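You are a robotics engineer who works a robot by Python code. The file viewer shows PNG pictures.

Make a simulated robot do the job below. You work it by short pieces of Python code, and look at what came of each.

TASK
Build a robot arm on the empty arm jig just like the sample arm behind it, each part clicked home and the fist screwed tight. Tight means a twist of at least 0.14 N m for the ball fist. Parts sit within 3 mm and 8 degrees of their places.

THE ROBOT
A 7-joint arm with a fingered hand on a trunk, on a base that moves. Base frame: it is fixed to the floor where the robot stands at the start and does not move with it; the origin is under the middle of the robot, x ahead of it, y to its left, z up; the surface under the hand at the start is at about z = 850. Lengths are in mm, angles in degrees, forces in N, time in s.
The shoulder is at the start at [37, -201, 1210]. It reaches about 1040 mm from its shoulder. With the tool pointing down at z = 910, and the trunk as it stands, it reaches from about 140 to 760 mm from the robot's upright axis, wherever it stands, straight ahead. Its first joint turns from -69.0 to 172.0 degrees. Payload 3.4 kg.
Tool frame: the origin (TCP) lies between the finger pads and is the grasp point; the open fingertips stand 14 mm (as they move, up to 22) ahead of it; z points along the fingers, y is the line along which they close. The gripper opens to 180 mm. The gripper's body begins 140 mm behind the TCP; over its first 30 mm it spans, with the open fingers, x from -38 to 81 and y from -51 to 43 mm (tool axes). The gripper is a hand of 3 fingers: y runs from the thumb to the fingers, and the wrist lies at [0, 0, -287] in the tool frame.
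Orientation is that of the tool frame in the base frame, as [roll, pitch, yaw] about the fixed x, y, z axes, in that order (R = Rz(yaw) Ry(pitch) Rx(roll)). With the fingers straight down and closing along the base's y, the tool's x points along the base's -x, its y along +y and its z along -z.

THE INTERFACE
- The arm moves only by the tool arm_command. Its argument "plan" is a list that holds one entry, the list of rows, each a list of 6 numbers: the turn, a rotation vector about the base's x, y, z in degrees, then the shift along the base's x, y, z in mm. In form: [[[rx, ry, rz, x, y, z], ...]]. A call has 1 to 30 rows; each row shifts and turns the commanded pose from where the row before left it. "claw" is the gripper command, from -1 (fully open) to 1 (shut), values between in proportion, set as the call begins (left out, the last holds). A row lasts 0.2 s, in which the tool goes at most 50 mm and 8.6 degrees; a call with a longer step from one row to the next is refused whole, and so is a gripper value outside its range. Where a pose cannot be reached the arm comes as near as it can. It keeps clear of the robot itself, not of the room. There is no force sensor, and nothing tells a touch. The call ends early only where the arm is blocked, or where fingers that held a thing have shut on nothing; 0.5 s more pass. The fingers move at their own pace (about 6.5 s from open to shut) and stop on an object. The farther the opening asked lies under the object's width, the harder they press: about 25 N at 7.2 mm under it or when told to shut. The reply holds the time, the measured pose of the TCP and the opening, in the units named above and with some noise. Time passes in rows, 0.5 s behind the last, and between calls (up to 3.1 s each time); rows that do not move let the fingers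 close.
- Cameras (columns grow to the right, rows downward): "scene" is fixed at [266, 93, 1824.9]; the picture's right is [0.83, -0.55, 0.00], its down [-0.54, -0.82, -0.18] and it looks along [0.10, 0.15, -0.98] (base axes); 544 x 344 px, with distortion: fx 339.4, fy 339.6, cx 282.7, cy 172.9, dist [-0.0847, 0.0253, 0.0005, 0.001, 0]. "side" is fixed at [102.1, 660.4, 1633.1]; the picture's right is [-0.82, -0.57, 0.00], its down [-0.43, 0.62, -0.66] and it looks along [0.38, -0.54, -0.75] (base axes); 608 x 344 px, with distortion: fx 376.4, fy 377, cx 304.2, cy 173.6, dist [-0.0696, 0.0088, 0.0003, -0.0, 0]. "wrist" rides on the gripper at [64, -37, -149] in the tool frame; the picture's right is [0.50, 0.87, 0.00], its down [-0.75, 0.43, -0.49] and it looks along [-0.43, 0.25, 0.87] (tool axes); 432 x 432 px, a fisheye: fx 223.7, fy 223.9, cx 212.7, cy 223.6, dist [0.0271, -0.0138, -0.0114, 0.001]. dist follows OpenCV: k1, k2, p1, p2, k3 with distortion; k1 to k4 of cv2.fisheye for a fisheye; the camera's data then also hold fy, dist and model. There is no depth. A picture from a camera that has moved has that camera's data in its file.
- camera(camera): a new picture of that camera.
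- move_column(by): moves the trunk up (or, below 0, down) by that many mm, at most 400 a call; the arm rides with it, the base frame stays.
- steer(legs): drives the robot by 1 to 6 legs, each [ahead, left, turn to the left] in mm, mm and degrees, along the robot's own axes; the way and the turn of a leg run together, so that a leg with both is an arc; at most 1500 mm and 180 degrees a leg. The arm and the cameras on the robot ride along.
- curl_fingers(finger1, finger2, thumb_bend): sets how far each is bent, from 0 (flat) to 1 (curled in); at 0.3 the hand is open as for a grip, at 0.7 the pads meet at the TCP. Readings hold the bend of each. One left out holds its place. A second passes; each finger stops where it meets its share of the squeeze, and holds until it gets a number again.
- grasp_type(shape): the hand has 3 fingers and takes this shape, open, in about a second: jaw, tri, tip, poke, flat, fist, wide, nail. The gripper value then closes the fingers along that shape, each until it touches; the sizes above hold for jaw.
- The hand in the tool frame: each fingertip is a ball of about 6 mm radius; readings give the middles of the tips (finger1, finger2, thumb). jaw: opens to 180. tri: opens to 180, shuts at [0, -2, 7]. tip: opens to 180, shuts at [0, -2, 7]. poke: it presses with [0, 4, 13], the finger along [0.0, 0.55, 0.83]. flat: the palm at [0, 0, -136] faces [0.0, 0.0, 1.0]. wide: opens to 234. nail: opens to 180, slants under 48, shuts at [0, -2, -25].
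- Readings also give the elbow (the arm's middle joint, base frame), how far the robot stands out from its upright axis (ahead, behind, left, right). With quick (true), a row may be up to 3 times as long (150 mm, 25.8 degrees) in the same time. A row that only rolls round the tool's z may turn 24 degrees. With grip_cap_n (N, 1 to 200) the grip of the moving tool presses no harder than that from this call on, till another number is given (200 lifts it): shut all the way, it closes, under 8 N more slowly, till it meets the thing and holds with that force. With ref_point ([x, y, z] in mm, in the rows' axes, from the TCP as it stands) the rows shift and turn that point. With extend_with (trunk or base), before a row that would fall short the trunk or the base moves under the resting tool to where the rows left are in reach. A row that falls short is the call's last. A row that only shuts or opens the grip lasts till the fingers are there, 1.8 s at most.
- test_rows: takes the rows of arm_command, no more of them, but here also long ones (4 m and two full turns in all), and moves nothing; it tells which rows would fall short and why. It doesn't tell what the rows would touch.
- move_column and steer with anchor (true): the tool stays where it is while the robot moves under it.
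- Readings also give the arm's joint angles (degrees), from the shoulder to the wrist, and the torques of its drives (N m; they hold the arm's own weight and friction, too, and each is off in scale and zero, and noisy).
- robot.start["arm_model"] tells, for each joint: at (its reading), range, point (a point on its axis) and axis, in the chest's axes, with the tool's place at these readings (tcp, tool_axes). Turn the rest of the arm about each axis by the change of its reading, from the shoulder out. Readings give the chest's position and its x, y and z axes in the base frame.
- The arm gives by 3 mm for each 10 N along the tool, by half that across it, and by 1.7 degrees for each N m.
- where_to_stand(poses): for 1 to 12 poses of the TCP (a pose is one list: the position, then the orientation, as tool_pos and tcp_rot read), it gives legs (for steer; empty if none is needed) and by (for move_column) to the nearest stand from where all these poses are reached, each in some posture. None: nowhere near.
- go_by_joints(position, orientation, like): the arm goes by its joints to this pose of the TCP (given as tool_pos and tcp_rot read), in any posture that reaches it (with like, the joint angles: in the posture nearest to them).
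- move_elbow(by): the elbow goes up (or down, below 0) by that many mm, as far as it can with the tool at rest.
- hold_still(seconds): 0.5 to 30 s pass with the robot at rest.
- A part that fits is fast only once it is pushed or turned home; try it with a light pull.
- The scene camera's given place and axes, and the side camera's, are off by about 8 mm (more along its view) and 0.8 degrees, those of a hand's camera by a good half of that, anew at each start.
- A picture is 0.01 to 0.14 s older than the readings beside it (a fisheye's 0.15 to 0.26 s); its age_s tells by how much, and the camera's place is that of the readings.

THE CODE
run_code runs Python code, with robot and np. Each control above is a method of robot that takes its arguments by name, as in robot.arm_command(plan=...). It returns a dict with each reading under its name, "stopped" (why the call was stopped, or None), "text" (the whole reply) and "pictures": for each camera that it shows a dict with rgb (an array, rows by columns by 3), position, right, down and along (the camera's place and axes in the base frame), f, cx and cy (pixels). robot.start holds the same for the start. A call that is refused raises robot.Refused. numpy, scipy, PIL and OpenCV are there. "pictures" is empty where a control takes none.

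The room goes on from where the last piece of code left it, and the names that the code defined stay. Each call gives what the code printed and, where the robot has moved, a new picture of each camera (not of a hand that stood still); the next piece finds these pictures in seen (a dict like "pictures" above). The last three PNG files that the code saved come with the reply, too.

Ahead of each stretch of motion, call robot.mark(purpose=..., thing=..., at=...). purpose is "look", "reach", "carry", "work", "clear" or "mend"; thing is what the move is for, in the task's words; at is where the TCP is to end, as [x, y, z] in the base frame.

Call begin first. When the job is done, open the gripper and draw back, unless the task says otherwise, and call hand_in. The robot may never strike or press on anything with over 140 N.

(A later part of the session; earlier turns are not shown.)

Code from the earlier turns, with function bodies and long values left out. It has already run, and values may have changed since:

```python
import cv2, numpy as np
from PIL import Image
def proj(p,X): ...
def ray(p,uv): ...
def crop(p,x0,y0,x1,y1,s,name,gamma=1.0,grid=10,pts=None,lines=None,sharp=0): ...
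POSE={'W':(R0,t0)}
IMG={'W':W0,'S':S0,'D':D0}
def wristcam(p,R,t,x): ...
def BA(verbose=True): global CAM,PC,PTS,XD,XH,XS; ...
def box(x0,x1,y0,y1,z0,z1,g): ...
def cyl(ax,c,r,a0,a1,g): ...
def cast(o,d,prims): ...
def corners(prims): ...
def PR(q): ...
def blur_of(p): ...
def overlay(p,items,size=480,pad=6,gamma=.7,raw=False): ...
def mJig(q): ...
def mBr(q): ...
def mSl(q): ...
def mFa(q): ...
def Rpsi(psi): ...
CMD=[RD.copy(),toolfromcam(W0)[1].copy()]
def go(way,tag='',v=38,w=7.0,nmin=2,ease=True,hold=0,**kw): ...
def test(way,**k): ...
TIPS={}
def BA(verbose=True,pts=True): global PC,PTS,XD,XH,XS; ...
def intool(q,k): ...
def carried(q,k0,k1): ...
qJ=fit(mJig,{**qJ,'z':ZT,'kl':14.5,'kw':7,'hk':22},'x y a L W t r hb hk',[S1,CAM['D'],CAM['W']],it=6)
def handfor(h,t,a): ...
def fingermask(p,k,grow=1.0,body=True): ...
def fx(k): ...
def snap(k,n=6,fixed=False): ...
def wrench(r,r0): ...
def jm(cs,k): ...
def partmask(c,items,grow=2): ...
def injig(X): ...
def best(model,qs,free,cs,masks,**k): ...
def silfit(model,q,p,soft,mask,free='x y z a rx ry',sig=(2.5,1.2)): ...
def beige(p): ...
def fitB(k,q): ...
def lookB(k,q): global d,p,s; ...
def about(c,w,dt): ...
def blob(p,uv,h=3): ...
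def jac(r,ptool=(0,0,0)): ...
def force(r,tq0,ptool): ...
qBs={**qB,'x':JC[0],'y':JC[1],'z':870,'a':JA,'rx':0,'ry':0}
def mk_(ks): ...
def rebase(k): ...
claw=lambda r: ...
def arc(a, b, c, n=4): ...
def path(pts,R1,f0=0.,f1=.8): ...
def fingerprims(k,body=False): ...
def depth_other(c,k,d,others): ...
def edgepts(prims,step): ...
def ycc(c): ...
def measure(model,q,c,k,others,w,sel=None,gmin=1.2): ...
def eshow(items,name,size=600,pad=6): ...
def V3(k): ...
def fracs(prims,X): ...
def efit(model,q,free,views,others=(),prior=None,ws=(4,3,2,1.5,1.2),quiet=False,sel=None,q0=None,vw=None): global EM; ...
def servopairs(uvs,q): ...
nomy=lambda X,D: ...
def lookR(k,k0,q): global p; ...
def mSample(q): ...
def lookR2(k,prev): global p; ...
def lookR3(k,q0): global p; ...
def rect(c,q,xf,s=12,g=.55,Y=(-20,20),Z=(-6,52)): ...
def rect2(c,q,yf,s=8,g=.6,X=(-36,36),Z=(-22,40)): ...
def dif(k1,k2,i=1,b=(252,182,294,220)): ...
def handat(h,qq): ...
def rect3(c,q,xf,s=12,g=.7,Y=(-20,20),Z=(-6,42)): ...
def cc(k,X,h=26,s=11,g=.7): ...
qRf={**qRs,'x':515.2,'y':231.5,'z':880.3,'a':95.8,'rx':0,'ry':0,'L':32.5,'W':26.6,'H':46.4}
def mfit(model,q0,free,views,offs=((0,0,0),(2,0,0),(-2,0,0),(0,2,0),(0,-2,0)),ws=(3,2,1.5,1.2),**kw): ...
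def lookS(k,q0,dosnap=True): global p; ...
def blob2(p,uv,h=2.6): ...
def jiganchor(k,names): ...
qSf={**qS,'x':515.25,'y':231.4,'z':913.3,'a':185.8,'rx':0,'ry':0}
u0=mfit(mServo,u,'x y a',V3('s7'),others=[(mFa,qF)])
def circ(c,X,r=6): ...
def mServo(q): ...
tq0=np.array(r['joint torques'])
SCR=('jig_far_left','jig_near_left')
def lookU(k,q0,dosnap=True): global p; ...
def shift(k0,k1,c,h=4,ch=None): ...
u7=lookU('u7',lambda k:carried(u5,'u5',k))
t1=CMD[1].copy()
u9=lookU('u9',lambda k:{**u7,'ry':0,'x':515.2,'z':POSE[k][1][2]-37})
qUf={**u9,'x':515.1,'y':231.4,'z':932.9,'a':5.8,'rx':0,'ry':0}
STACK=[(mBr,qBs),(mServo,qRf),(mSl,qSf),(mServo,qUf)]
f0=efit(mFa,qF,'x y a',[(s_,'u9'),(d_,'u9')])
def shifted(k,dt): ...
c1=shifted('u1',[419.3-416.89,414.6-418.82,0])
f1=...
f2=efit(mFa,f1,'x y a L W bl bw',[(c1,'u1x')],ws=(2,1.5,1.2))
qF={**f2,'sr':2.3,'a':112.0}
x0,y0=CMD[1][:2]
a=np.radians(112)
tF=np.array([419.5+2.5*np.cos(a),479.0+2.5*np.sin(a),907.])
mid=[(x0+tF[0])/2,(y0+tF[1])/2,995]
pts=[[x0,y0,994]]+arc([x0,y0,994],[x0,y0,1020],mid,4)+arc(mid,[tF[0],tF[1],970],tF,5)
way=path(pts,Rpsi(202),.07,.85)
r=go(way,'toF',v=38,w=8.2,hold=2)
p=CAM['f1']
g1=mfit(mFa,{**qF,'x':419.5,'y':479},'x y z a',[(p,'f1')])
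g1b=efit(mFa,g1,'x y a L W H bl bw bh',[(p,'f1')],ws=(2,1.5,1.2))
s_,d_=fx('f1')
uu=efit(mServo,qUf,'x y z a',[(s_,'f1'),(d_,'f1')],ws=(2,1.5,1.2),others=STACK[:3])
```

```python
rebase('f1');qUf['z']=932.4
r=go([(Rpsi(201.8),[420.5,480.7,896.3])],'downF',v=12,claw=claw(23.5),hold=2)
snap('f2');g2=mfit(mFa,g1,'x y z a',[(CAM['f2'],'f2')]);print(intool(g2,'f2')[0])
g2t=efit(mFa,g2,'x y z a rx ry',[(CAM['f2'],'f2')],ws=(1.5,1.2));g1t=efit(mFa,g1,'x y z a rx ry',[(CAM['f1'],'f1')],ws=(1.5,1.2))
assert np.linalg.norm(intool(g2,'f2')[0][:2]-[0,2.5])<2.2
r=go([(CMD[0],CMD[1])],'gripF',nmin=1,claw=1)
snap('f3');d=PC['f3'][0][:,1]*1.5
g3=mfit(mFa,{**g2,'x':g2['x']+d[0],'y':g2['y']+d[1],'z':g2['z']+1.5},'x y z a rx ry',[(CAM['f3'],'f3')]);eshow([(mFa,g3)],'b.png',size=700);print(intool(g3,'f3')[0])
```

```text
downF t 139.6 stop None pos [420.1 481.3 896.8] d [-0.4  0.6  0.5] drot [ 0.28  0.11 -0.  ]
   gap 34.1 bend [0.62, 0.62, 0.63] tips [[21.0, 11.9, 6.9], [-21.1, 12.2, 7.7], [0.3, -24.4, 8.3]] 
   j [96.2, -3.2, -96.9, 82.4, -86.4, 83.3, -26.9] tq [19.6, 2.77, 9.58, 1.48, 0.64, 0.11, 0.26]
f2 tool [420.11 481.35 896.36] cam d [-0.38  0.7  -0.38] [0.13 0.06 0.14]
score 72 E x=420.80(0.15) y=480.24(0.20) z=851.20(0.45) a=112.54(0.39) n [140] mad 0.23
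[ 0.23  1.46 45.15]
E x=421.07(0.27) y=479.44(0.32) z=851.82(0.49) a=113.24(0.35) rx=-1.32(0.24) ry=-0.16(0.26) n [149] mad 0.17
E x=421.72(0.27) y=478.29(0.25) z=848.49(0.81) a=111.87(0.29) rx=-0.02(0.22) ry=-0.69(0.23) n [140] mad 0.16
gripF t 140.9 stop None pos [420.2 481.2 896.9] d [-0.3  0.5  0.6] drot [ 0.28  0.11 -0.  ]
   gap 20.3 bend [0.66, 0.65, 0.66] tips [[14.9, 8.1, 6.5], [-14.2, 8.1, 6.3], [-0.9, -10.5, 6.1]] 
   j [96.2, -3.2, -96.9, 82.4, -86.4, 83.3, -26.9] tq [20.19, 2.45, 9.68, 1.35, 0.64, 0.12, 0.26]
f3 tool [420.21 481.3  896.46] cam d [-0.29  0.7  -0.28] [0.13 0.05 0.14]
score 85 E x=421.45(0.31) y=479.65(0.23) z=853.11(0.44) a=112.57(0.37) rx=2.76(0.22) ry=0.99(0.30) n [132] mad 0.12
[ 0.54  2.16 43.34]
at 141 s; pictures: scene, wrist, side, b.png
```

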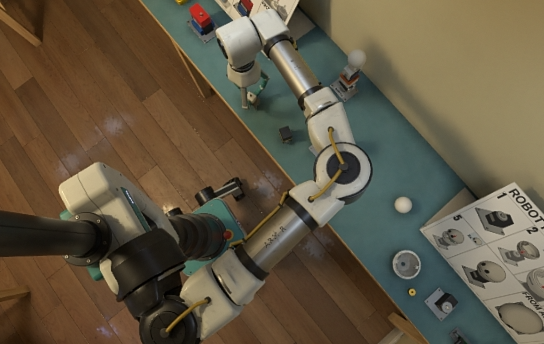

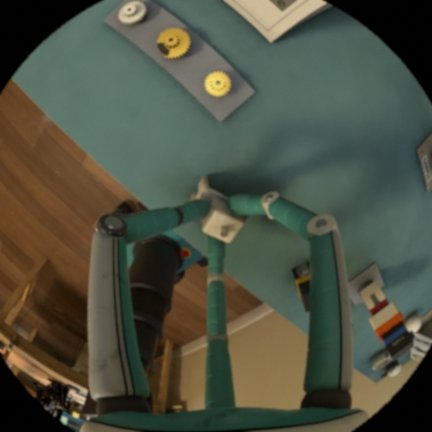

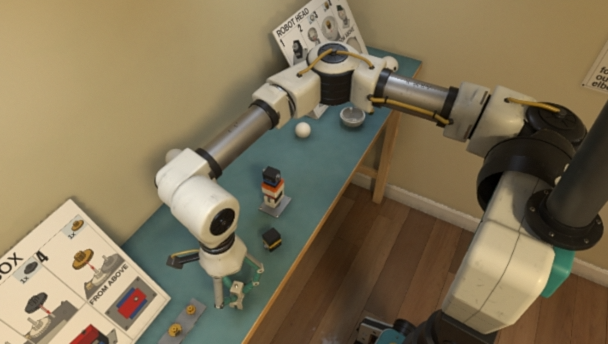

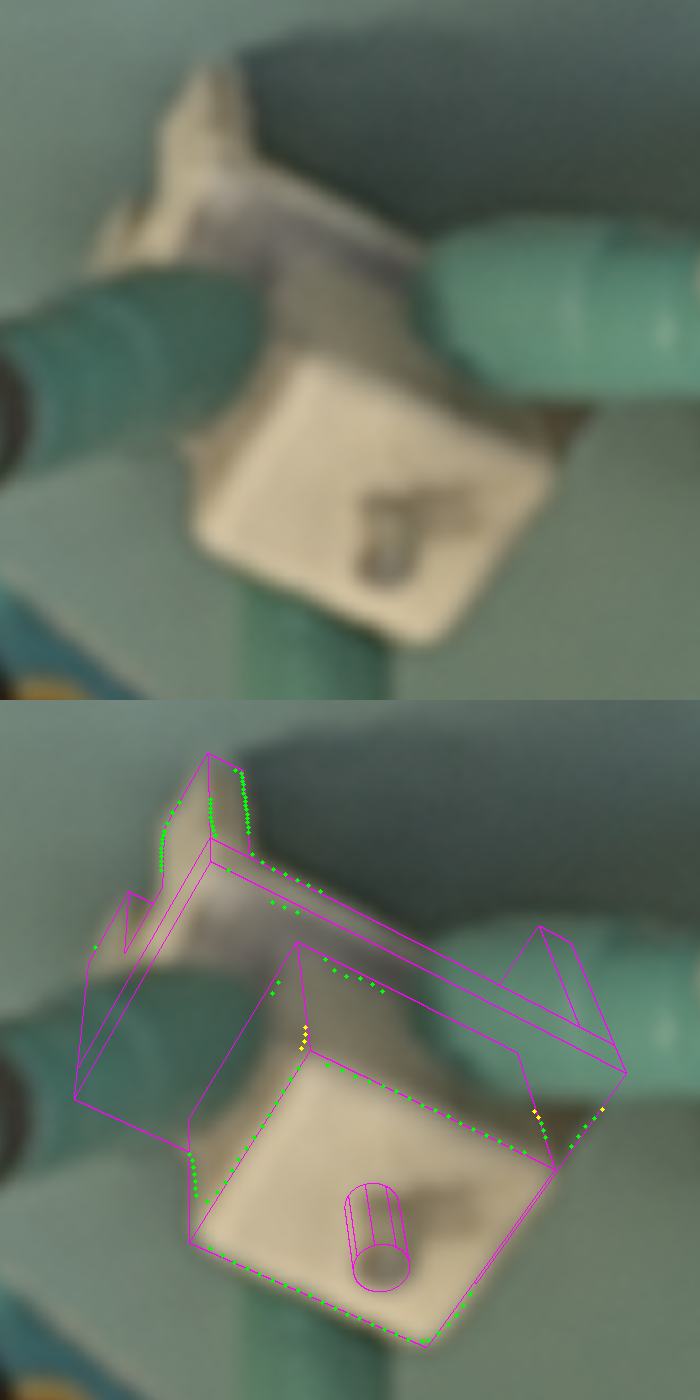

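```python
hF=intool(g3,'f3')
R1,t1=handfor(hF,[515.2-0.7,231.4,985],185.8);print(t1)
p0=CMD[1].copy();mid=np.array([(p0[0]+t1[0])/2,(p0[1]+t1[1])/2,1030])
pts=[p0+[0,0,20]]+arc(p0+[0,0,20],[p0[0],p0[1],990],mid,4)+arc(mid,[t1[0],t1[1],1068],t1,5)
way=path(pts,R1,0.06,.85);test(way)
robot.mark(purpose='carry',thing='forearm bracket',at=[t1[0],t1[1],1001])
r=go(way,'carryF',v=34,w=8,hold=3)
snap('f4',fixed=True);tq0=np.array(r['joint torques'])
def lookF(k,q0,dosnap=True):
    global p
    if dosnap: snap(k,fixed=True)
    p=jiganchor(k,SCR)
    ew=mfit(mFa,q0(k),'x y z a rx ry',[(CAM[k],k)],others=STACK,ws=(2,1.5,1.2),offs=((0,0,0),(1,0,0),(-1,0,0),(0,1,0),(0,-1,0)))
    print('side:',end='');efit(mFa,ew,'x y z a',V3(k)[2:],ws=(2,1.5,1.2),others=STACK,prior={'z':.5})
    try:
        print('sleeve w:',end='');efit(mSl,qSf,'x y a',[(CAM[k],k)],ws=(1.5,1.2),others=STACK[:2]+STACK[3:]+[(mFa,ew)])
        print('blue w:',end='');efit(mServo,qUf,'x y a',[(CAM[k],k)],ws=(1.5,1.2),others=STACK[:3]+[(mFa,ew)])
    except Exception as ex: print(ex)
    e=efit(mFa,ew,'x y z a rx ry',V3(k)[::2],ws=(2,1.5,1.2),others=STACK);eshow([(mFa,e),(mServo,qUf)],'b.png',size=750)
    R,t=PR(e);print('intool',intool(e,k)[0],'slots (lat,along,z)',[injig(t+R@np.array([s*20.5,0,0])).round(1) for s in(1,-1)]);return e
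g4=lookF('f4',lambda k:carried(g3,'f3',k),False)
```

```text
[ 510.35  230.57 1028.19]
every row is in reach
fingertips at the last pose, as now bent (base frame): [[517.0, 245.0, 1022.0], [520.0, 216.0, 1022.0], [499.0, 230.0, 1023.0]]
carryF t 144.4 stop None pos [ 510.2  231.6 1028.5] d [-0.1  1.   0.3] drot [-0.09 -0.1  -0.29]
   gap 19.7 bend [0.66, 0.65, 0.67] tips [[14.7, 8.8, 7.4], [-14.8, 9.0, 6.9], [-0.4, -11.0, 6.9]] 
   j [103.3, 31.3, -86.4, 96.0, -83.4, 96.5, -119.7] tq [20.27, 1.2, 9.48, 0.73, 0.65, 0.15, 0.31]
f4 tool [ 510.78  231.39 1028.63] cam d [1.01 0.6  0.56] [ 0.09 -0.13 -0.29]
anchor [ 0.05  0.09  0.23  0.01 -0.01  0.  ] res [ 0.15  0.05 -0.13 -0.04] tool [ 510.83  231.47 1028.86] vs cmd [0.49 0.91 0.67]
score 65 E x=515.48(0.26) y=232.62(0.52) z=986.73(0.59) a=-175.48(0.41) rx=-0.47(0.38) ry=-0.51(0.18) n [108] mad 0.12
side:E x=515.11(0.41) y=232.80(0.41) z=986.85(0.53) a=-174.88(0.78) n [67] mad 0.28
sleeve w:E x=514.80(0.38) y=231.36(0.12) a=186.65(0.73) n [37] mad 0.17
blue w:E x=514.12(0.33) y=232.45(0.09) a=5.29(0.81) n [33] mad 0.09
E x=515.80(0.24) y=231.94(0.30) z=986.21(0.40) a=-175.64(0.32) rx=-0.97(0.25) ry=-0.64(0.19) n [110, 71] mad 0.17
intool [ 0.13  2.88 42.85] slots (lat,along,z) [array([  1.2,  19.7, 986. ]), array([  0.2, -21.3, 986.4])]
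at 144 s; pictures: scene, wrist, side, b.png
```

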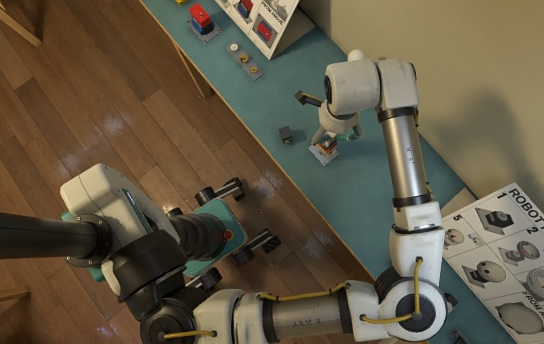

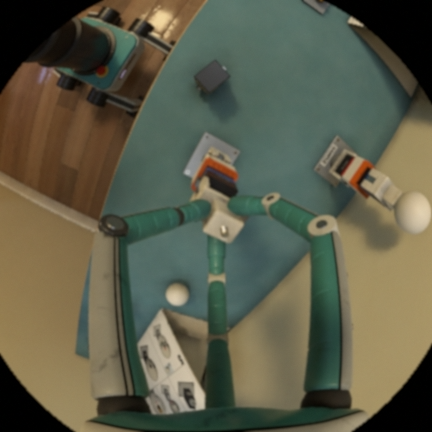

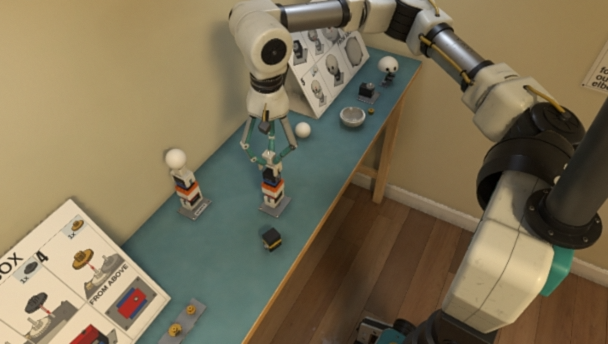

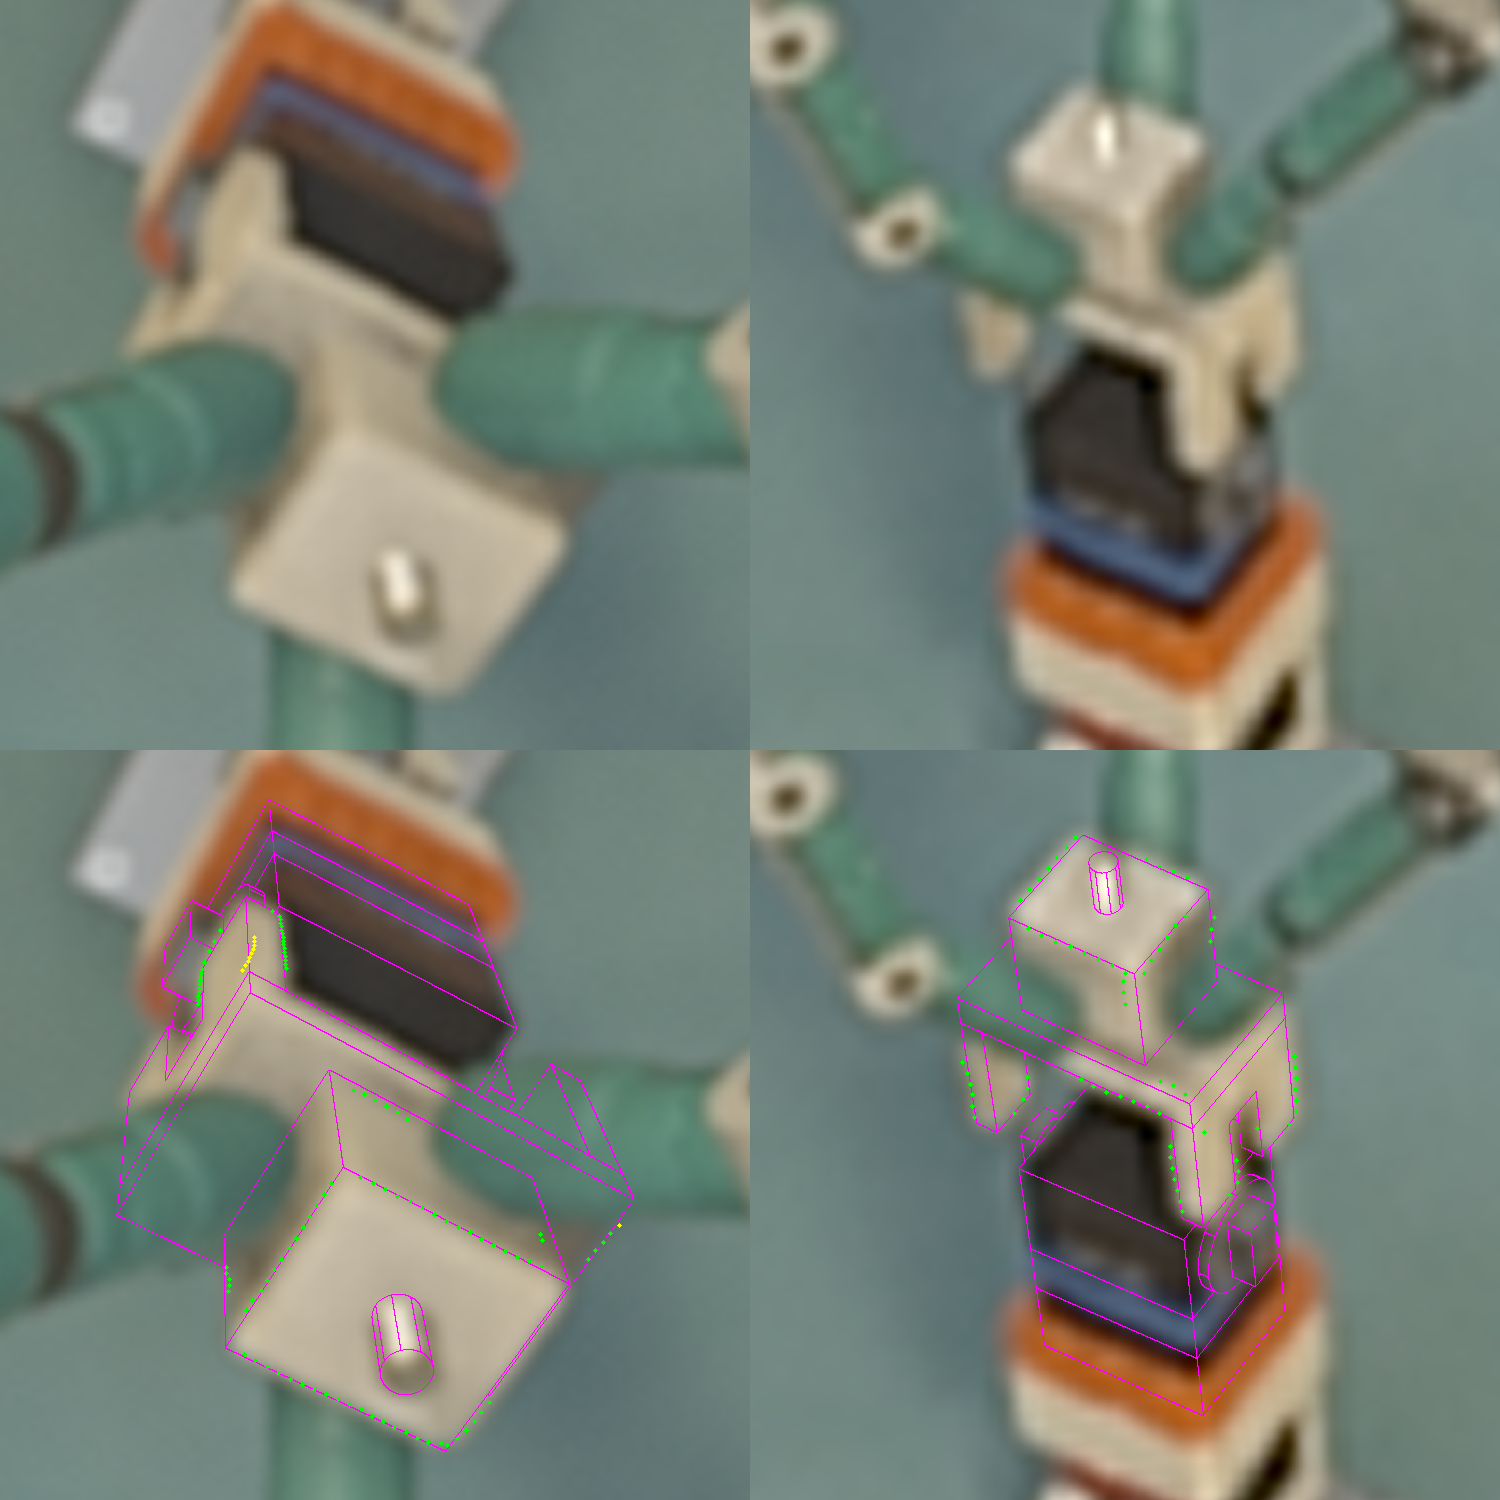

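```python
R1,t1=about([515.5,232.3,986.5],[0.5,0.5,1.2],[-0.4,-0.7,-7.0])
robot.mark(purpose='carry',thing='forearm bracket',at=[t1[0],t1[1],1001])
r=go([(R1,t1)],'alignF',nmin=2,hold=3)
force(r,tq0,[0,3,43])
g5=lookF('f5',lambda k:carried(g4,'f4',k))
s_,d_=fx('f5')
Image.fromarray(overlay(s_,[(mFa,g5),(mServo,qUf),(mSl,qSf)],700,5,raw=True)).save('a.png')
crop(p,188,165,248,215,18,'c.png',.5,grid=5,sharp=1.5)
```

```text
alignF t 145.5 stop None pos [ 511.2  230.2 1022.4] d [0.8 0.8 1.2] drot [-0.24 -0.06 -0.39]
   gap 19.8 bend [0.66, 0.65, 0.67] tips [[14.7, 8.8, 7.4], [-14.8, 9.0, 6.9], [-0.4, -11.0, 6.9]] 
   j [102.5, 31.9, -86.5, 96.1, -83.5, 96.0, -121.2] tq [20.06, 1.91, 9.87, 0.83, 0.57, 0.05, 0.24]
   F by hand [0.3 0.1 0.1]
f5 tool [ 511.08  229.92 1022.57] cam d [0.6  0.24 1.52] [-0.07 -0.09 -0.45]
anchor [-0.36  0.25  0.06  0.01  0.01 -0.01] res [ 0.03  0.1  -0.05 -0.13] tool [ 510.72  230.17 1022.63] vs cmd [0.37 0.77 1.42]
score 62 E x=515.43(0.24) y=230.73(0.41) z=979.26(0.52) a=-174.69(0.43) rx=-0.61(0.33) ry=-0.00(0.18) n [109] mad 0.16
side:E x=514.88(0.39) y=230.98(0.40) z=979.38(0.53) a=-174.23(0.66) n [66] mad 0.17
sleeve w:E x=515.11(0.33) y=231.23(0.10) a=187.10(0.61) n [35] mad 0.18
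blue w:E x=514.29(0.29) y=232.52(0.07) a=6.28(0.55) n [33] mad 0.04
E x=516.01(0.32) y=229.59(0.39) z=978.39(0.38) a=-174.69(0.46) rx=-1.45(0.35) ry=-0.28(0.27) n [103, 65] mad 0.18
intool [-1.35  3.42 44.42] slots (lat,along,z) [array([ -1.5,  19.8, 978.3]), array([ -1.9, -21.2, 978.4])]
at 146 s; pictures: scene, wrist, side, b.png, a.png, c.png
```

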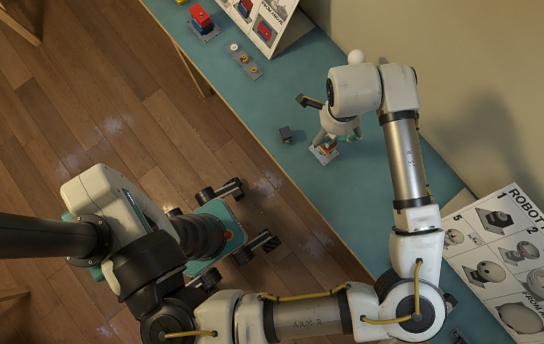

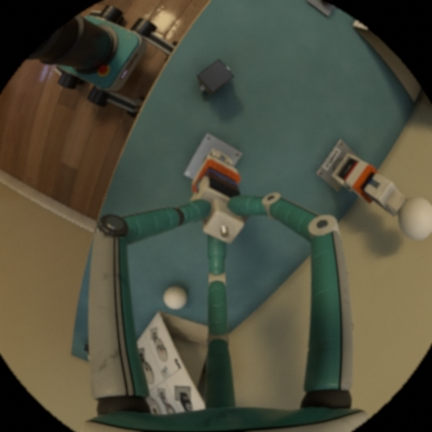

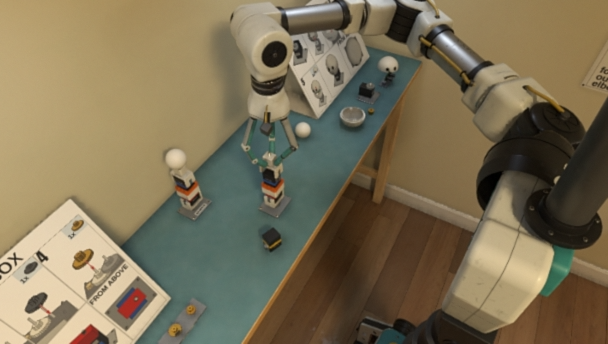

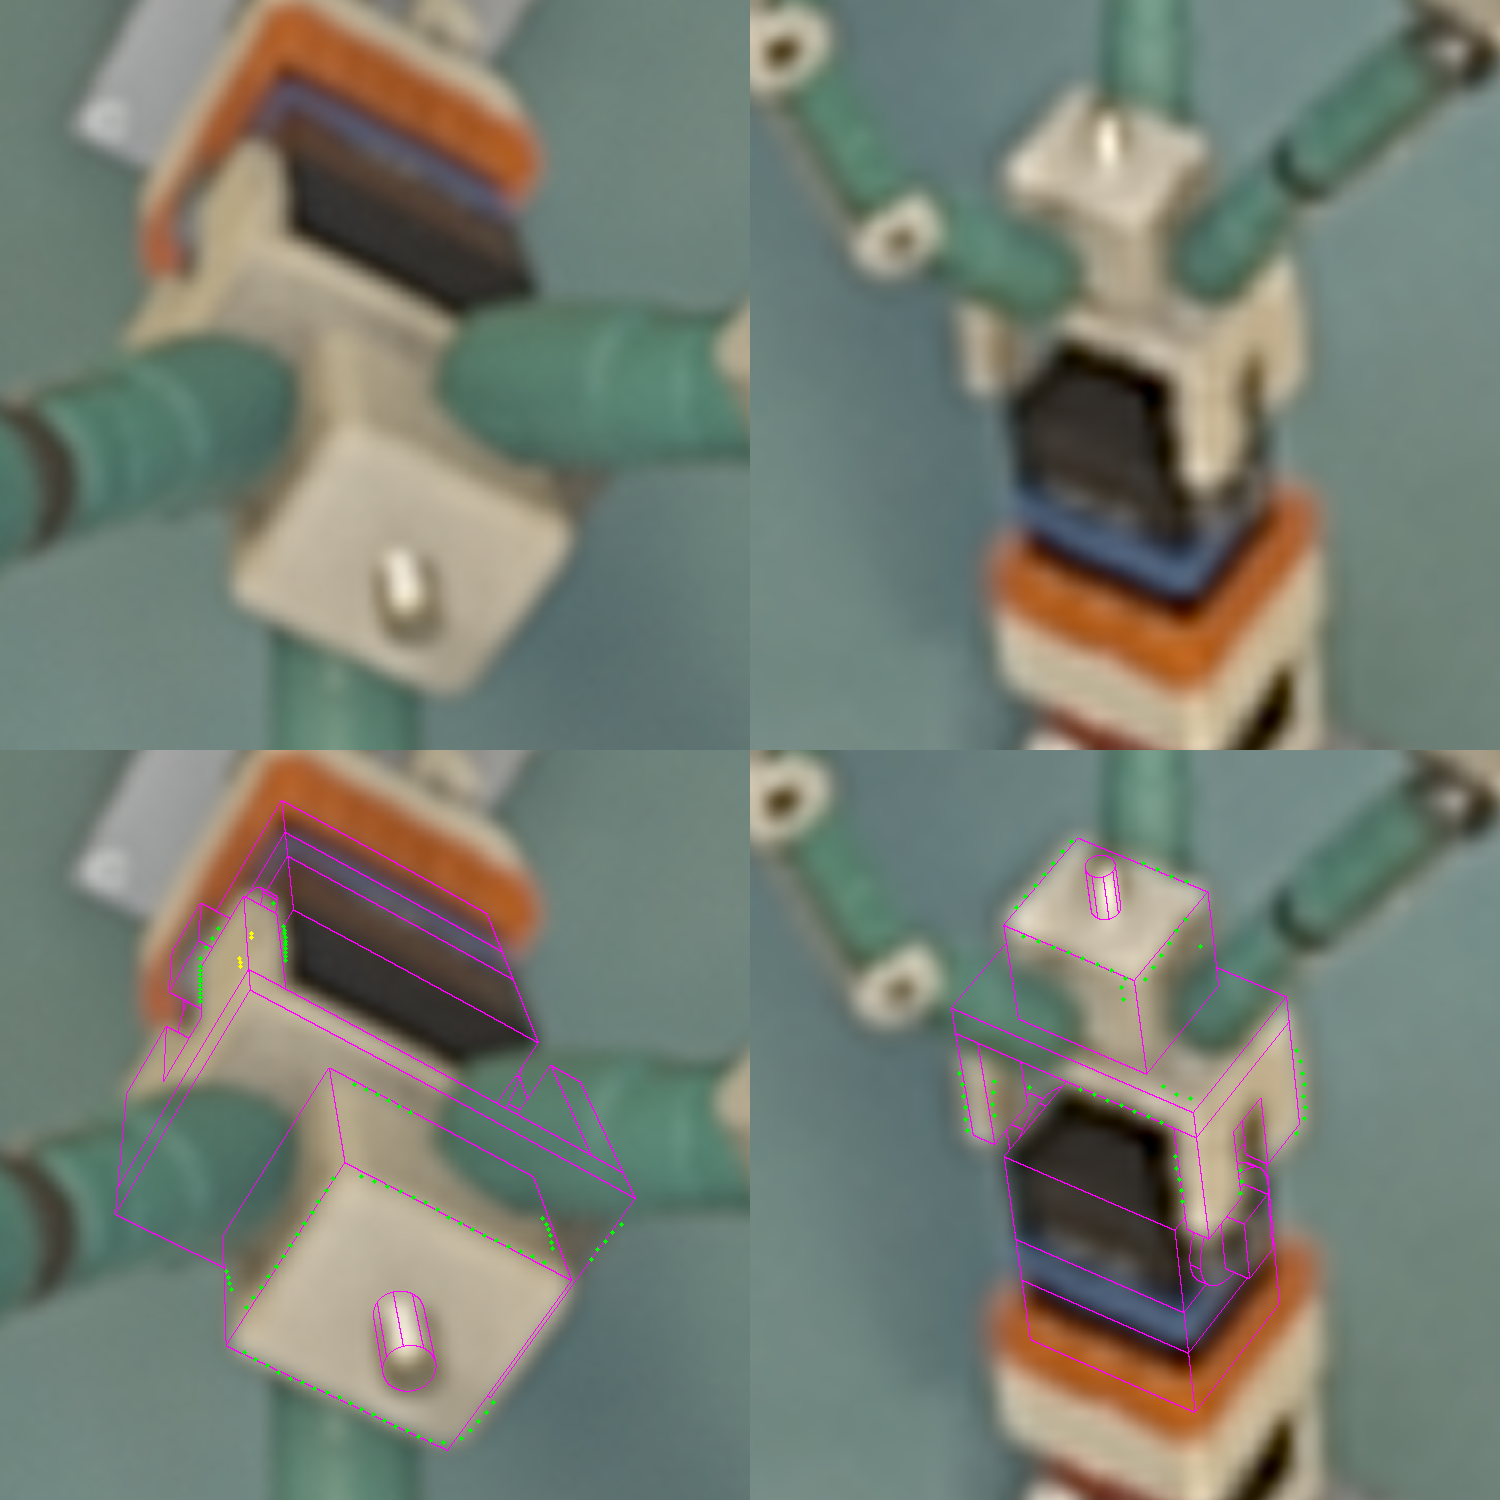

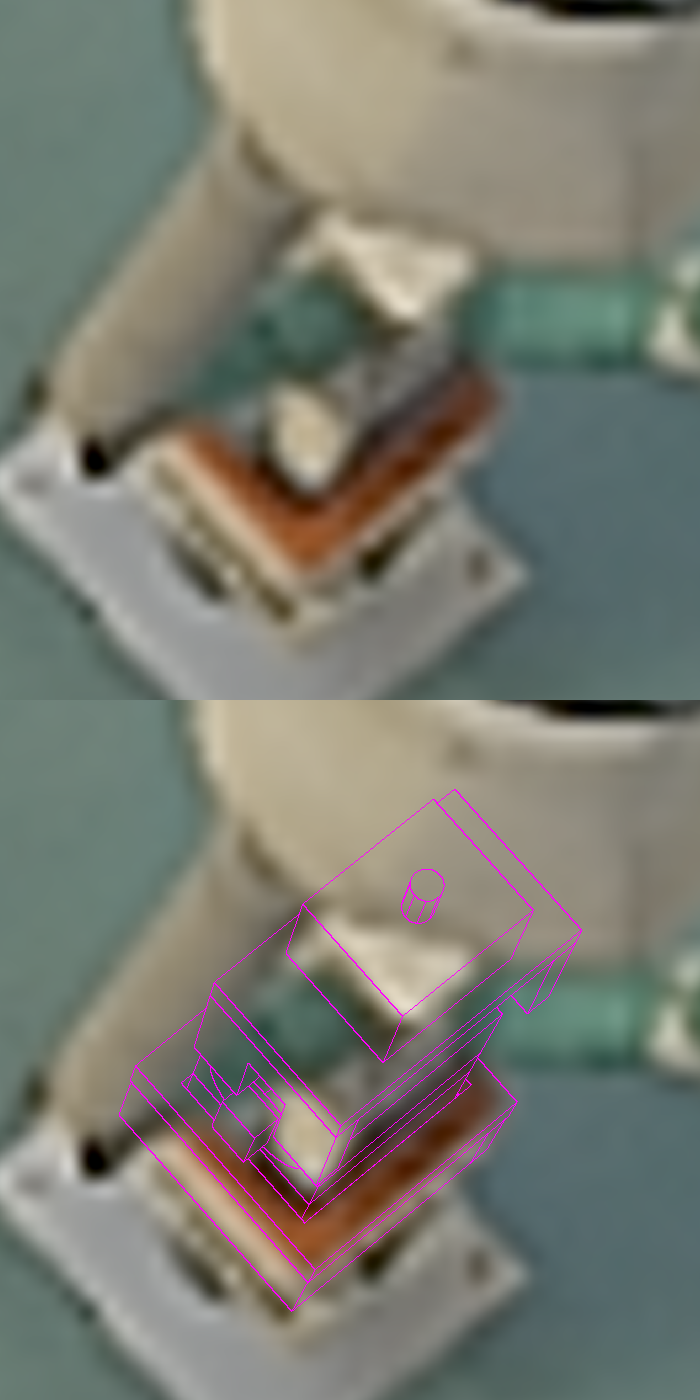

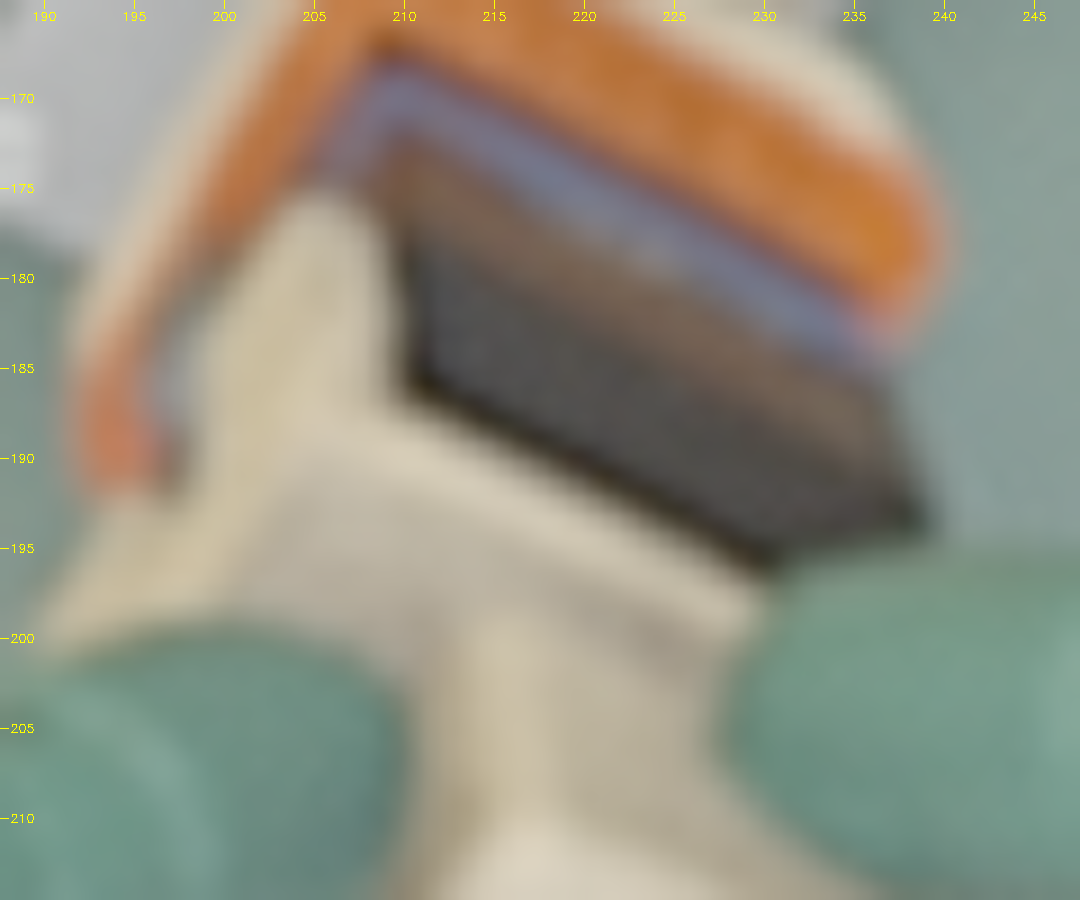

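```python
import time
def rbox(L,W,r,z0,z1,g): return [box(-L/2,L/2,-W/2+r,W/2-r,z0,z1,g),box(-L/2+r,L/2-r,-W/2,W/2,z0,z1,g)]+[cyl(2,(e*(L/2-r),f*(W/2-r)),r,z0,z1,g) for e in(1,-1) for f in(1,-1)]
def mFa2(q):
    o=mFa(q);return o[:1]+rbox(q['bl'],q['bw'],2.0,q['H'],q['bh'],5)+o[2:]
def mSl2(q):
    L,W,H,l,w,hr=[q[k] for k in 'L W H l w hr'.split()];r=3.3;o=[box(-l/2,l/2,-w/2,w/2,17,19,9)]
    for z0,z1,g in((0,hr,1),(hr,H,3)):
        for e in(1,-1): o+=[box(e*l/2,e*L/2,-W/2+r,W/2-r,z0,z1,g),box(-L/2+r,L/2-r,e*w/2,e*W/2,z0,z1,g)]+[cyl(2,(e*(L/2-r),f*(W/2-r)),r,z0,z1,g) for f in(1,-1)]
    return o
class CV:
    def __init__(s,p,items,mask=None,pad=3,nroi=None,ss=None):
        uv=np.vstack([proj(p,corners(m(q))@PR(q)[0].T+PR(q)[1]) for m,q in items[:nroi]]);H,W=p['rgb'].shape[:2]
        s.x0,s.y0=np.maximum(np.floor(uv.min(0))-pad-2,0).astype(int);s.x1,s.y1=np.minimum(np.ceil(uv.max(0))+pad+3,[W,H]).astype(int)
        s.w=s.x1-s.x0;s.h=s.y1-s.y0;s.ss=ss=ss or (4 if s.w*s.h<2500 else 3);s.p=p;s.cache={}
        Uu,Vv=np.meshgrid(s.x0-.5+(np.arange(s.w*ss)+.5)/ss,s.y0-.5+(np.arange(s.h*ss)+.5)/ss)
        s.d=ray(p,np.c_[Uu.ravel(),Vv.ravel()]+(np.random.RandomState(0).rand(Uu.size,2)-.5)/ss*.5)
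        s.im=p['rgb'][s.y0:s.y1,s.x0:s.x1].reshape(-1,3).astype(float)
        m=cv2.resize((s.ids(items[:nroi])>0).astype(np.float32),(s.w,s.h),interpolation=cv2.INTER_AREA)>.3
        m=cv2.dilate(m.astype(np.uint8),cv2.getStructuringElement(cv2.MORPH_ELLIPSE,(2*pad+1,2*pad+1)))
        if mask is not None: m=m*(~mask[s.y0:s.y1,s.x0:s.x1])
        s.m=m.ravel()>0;s.wt=np.ones(s.m.sum());s.y=s.im[s.m]
        nx=min(8,max(2,round(s.w/8)+1));ny=min(8,max(2,round(s.h/8)+1))
        hx=np.maximum(0,1-np.abs(np.linspace(0,nx-1,s.w)[:,None]-np.arange(nx)));hy=np.maximum(0,1-np.abs(np.linspace(0,ny-1,s.h)[:,None]-np.arange(ny)))
        s.B=np.einsum('ya,xb->yxab',hy,hx).reshape(s.w*s.h,-1)[s.m];gx,gy=np.meshgrid(np.arange(s.w),np.arange(s.h));s.g=np.c_[gx.ravel(),gy.ravel()][s.m]
    def ids(s,items):
        ID=np.zeros(len(s.d),int);T=np.full(len(s.d),1e9)
        for n,(m,q) in enumerate(items):
            key=tuple(sorted(q.items()))
            if s.cache.get(n,(None,))[0]!=key: R,t=PR(q);s.cache[n]=(key,cast(R.T@(s.p['position']-t),s.d@R,m(q)))
            i,tt=s.cache[n][1];h=tt<T;T[h]=tt[h];ID[h]=i[h]+1000*n
        return ID.reshape(s.h*s.ss,s.w*s.ss)
    def synth(s,items):
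        ID=s.ids(items);cols=[];reg=[]
        for i in np.unique(ID):
            m=cv2.resize(cv2.GaussianBlur((ID==i).astype(np.float32),(0,0),blur_of(s.p)*s.ss),(s.w,s.h),interpolation=cv2.INTER_AREA).ravel()[s.m][:,None]
            if m.sum()<1e-3: continue
            if i==0: cols.append(m*s.B);reg+=[.01]*s.B.shape[1]
            else: cols+=[m,m*(s.g-(m*s.g).sum(0)/m.sum())];reg+=[.03,15,15]
        A=np.hstack(cols);Aw=A*s.wt[:,None];mu=s.y.mean(0)
        return A@np.linalg.solve(Aw.T@Aw+np.diag(reg),Aw.T@((s.y-mu)*s.wt[:,None]))+mu
    def res(s,items): return ((s.synth(items)-s.y)*s.wt[:,None]).ravel()/12
    def pic(s,items,size=450):
        a=s.im.copy();a[~s.m]*=.5;b=a.copy();b[s.m]=s.synth(items);f=size/max(s.w,s.h)
        o=np.vstack([cv2.resize(np.clip(x,0,255).reshape(s.h,s.w,3).astype(np.uint8),None,fx=f,fy=f,interpolation=cv2.INTER_CUBIC) for x in(a,b)]);O=np.zeros((2*size+2,o.shape[1],3),np.uint8);O[:len(o)]=o;return O
def cfit(Vs,build,x,sd,it=6,dep=lambda n,i:True):
    x=dict(x);x0=dict(x);names=list(sd);pw=np.array([1/sd[n] for n in names])
    for k in range(it):
        for i,v in enumerate(Vs): e=np.linalg.norm(v.synth(build(x,i))-v.y,axis=1);v.wt=1/np.sqrt(1+(e/(25 if k<1 else 12))**2)
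        Js=[];rs=[]
        for i,v in enumerate(Vs):
            r0=v.res(build(x,i));J=np.zeros((len(r0),len(names)))
            for j,n in enumerate(names):
                if dep(n,i): h=.7 if n.rstrip('0123456789_') in('a','rx','ry') else .25;J[:,j]=(v.res(build({**x,n:x[n]+h},i))-v.res(build({**x,n:x[n]-h},i)))/(2*h)
            Js.append(J);rs.append(r0)
        J=np.vstack(Js+[np.diag(pw)]);r_=np.concatenate(rs+[pw*[x[n]-x0[n] for n in names]]);dx=-np.linalg.solve(J.T@J,J.T@r_)*1.3
        x={**x,**{n:x[n]+d for n,d in zip(names,dx)}}
    e=np.sqrt(np.diag(np.linalg.inv(J.T@J)));print(' '.join(f'{n}={x[n]:.2f}({s:.2f})' for n,s in zip(names,e)),'rms %.1f'%(12*r_.std()),'last step %.2f'%abs(dx).max());return x
t0=time.time()
s_,d_=fx('u9');gu2=efit(mFa,{**qF,'x':419,'y':478.2},'x y a',[(CAM['u2'],'u2')]);gr1=efit(mFa,qF,'x y',[(CAM['r1'],'r1')])
views=[(CAM['u1x'],'u1x',qF),(CAM['u2'],'u2',gu2),(CAM['f1'],'f1',{**g1,'x':421.6,'y':478.7}),(CAM['f2'],'f2',{**g2,'x':420.6,'y':479.8}),(CAM['r1'],'r1',gr1),(s_,'u9',f0),(d_,'u9',f0)]
DIM='L W H t c s sz bl bw bh sr sh a'.split();X={n:float(qF[n]) for n in DIM};X['a']=112;SD={n:1.5 for n in DIM}
for i,(c,k,qq) in enumerate(views): X.update({f'x{i}':qq['x'],f'y{i}':qq['y'],f'z{i}':850.});SD.update({f'x{i}':5,f'y{i}':5})
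for i in range(4): SD[f'z{i}']=.3
bld=lambda x,i:[(mFa2,{**{n:x[n] for n in DIM},'x':x[f'x{i}'],'y':x[f'y{i}'],'z':x[f'z{i}']})]
Vs=[CV(c,bld(X,i),fingermask(c,k,2.0)) for i,(c,k,qq) in enumerate(views)]
X=cfit(Vs,bld,X,SD,it=3,dep=lambda n,i:n in DIM or n[1:]==str(i));print(time.time()-t0)
Image.fromarray(np.hstack([v.pic(bld(X,i),320) for i,v in enumerate(Vs)])).save('a.png')
```

```text
E x=420.23(0.06) y=477.15(0.06) a=111.20(0.22) n [146] mad 0.21
E x=422.57(0.07) y=475.52(0.06) n [224] mad 0.25
Traceback (most recent call last):
  File "code129", line 65, in <module>
    Vs=[CV(c,bld(X,i),fingermask(c,k,2.0)) for i,(c,k,qq) in enumerate(views)]
                      ~~~~~~~~~~^^^^^^^^^
  File "code32", line 14, in fingermask
    for f in np.linspace(0,1,14): cv2.fillPoly(m,[np.round(circ(p,R@(a+f*(b-a))+t,r+grow,16)*8).astype(np.int32)],1,shift=3)
                                                           ~~~~^^^^^^^^^^^^^^^^^^^^^^^^^^^^^
TypeError: circ() takes from 2 to 3 positional arguments but 4 were given
at 146 s; pictures: none, as the robot has not moved
```

```python
def circ(c,X,r=6,n=25):
    d=X-np.array(c['position']);d=d/np.linalg.norm(d);a=np.cross(d,[0.01,0,1.]);a/=np.linalg.norm(a);b=np.cross(d,a)
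    return proj(c,np.array([X+r*(np.cos(w)*a+np.sin(w)*b) for w in np.linspace(0,2*np.pi,n)]))
t0=time.time()
Vs=[CV(c,bld(X,i),fingermask(c,k,2.0)) for i,(c,k,qq) in enumerate(views)]
X=cfit(Vs,bld,X,SD,it=3,dep=lambda n,i:n in DIM or n[1:]==str(i));print(time.time()-t0)
Image.fromarray(np.hstack([v.pic(bld(X,i),320) for i,v in enumerate(Vs)])).save('a.png')
```

```text
L=45.49(0.07) W=27.56(0.06) H=29.44(0.10) t=4.19(0.19) c=4.17(0.11) s=7.67(0.33) sz=16.29(0.49) bl=24.81(0.04) bw=20.83(0.03) bh=52.42(0.08) sr=2.89(0.03) sh=62.74(0.12) a=111.57(0.07) x0=422.10(0.05) y0=474.72(0.03) x1=420.09(0.06) y1=477.47(0.03) x2=421.43(0.06) y2=478.31(0.08) x3=420.19(0.07) y3=479.08(0.09) x4=422.31(0.07) y4=475.76(0.05) x5=421.25(0.09) y5=476.89(0.09) x6=422.14(0.08) y6=476.03(0.08) z0=849.46(0.15) z1=850.23(0.15) z2=849.22(0.17) z3=849.39(0.18) rms 3.5 last step 0.49
24.576613426208496
at 146 s; pictures: none, as the robot has not moved
```

```python
X=cfit(Vs,bld,X,SD,it=3,dep=lambda n,i:n in DIM or n[1:]==str(i))
Image.fromarray(np.hstack([v.pic(bld(X,i),270) for i,v in enumerate(Vs)])).save('a.png')
DF={n:float(X[n]) for n in DIM if n!='a'}
P6='x y z a rx ry'.split()
def fitF(k,q0,use=(0,1,2),it=4,sdz=3):
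    cams=[V3(k)[i][0] for i in use]
    def b(x,i):
        o=lambda q:{**q,'x':q['x']+x[f'u{i}'],'y':q['y']+x[f'v{i}']}
        return [(mFa2,o({**DF,**{n:x[n] for n in P6}})),(mServo,o({**qUf,'z':x['zb']})),(mSl2,o(qSf)),(mServo,o(qRf)),(mBr,o(qBs)),(mJig,qJ)]
    x={n:float(q0[n]) for n in P6};x['zb']=qUf['z'];sd={n:3 for n in P6};sd['zb']=.5;sd['z']=sdz
    for i in range(len(cams)): x[f'u{i}']=x[f'v{i}']=0.;sd[f'u{i}']=sd[f'v{i}']=.5
    V=[CV(c,b(x,i),fingermask(c,k,1.8),nroi=3) for i,c in enumerate(cams)]
    x=cfit(V,b,x,sd,it=it,dep=lambda n,i:n[0] not in 'uv' or n[1:]==str(i))
    Image.fromarray(np.hstack([v.pic(b(x,i),600) for i,v in enumerate(V)])).save('b.png');return {**DF,**{n:x[n] for n in P6}}
q0={'x':515.3,'y':230.7,'z':979.2,'a':185.4,'rx':-.6,'ry':0}
G5w=fitF('f5',q0,use=(0,));G5=fitF('f5',q0)
```

```text
L=45.45(0.06) W=27.65(0.06) H=29.33(0.10) t=4.02(0.18) c=4.13(0.11) s=7.30(0.28) sz=16.42(0.42) bl=24.87(0.04) bw=20.84(0.03) bh=52.45(0.08) sr=3.05(0.03) sh=62.82(0.12) a=111.54(0.06) x0=422.19(0.05) y0=474.73(0.03) x1=420.03(0.06) y1=477.52(0.03) x2=421.43(0.06) y2=478.29(0.09) x3=420.05(0.07) y3=478.85(0.10) x4=422.32(0.07) y4=475.76(0.05) x5=421.35(0.09) y5=477.01(0.10) x6=422.12(0.08) y6=476.01(0.08) z0=849.10(0.15) z1=850.30(0.15) z2=849.21(0.18) z3=848.86(0.21) rms 3.5 last step 0.28
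x=515.69(0.14) y=230.55(0.17) z=978.73(0.21) a=185.63(0.21) rx=-0.19(0.17) ry=0.85(0.16) zb=932.18(0.38) u0=-0.41(0.10) v0=0.35(0.10) rms 2.7 last step 0.15
x=515.59(0.11) y=230.62(0.14) z=978.78(0.16) a=185.68(0.17) rx=-0.19(0.15) ry=0.80(0.15) zb=932.83(0.26) u0=-0.29(0.08) v0=0.32(0.08) u1=-0.24(0.13) v1=-0.49(0.16) u2=-0.31(0.09) v2=-0.25(0.09) rms 2.8 last step 0.25
at 146 s; pictures: a.png, b.png
```

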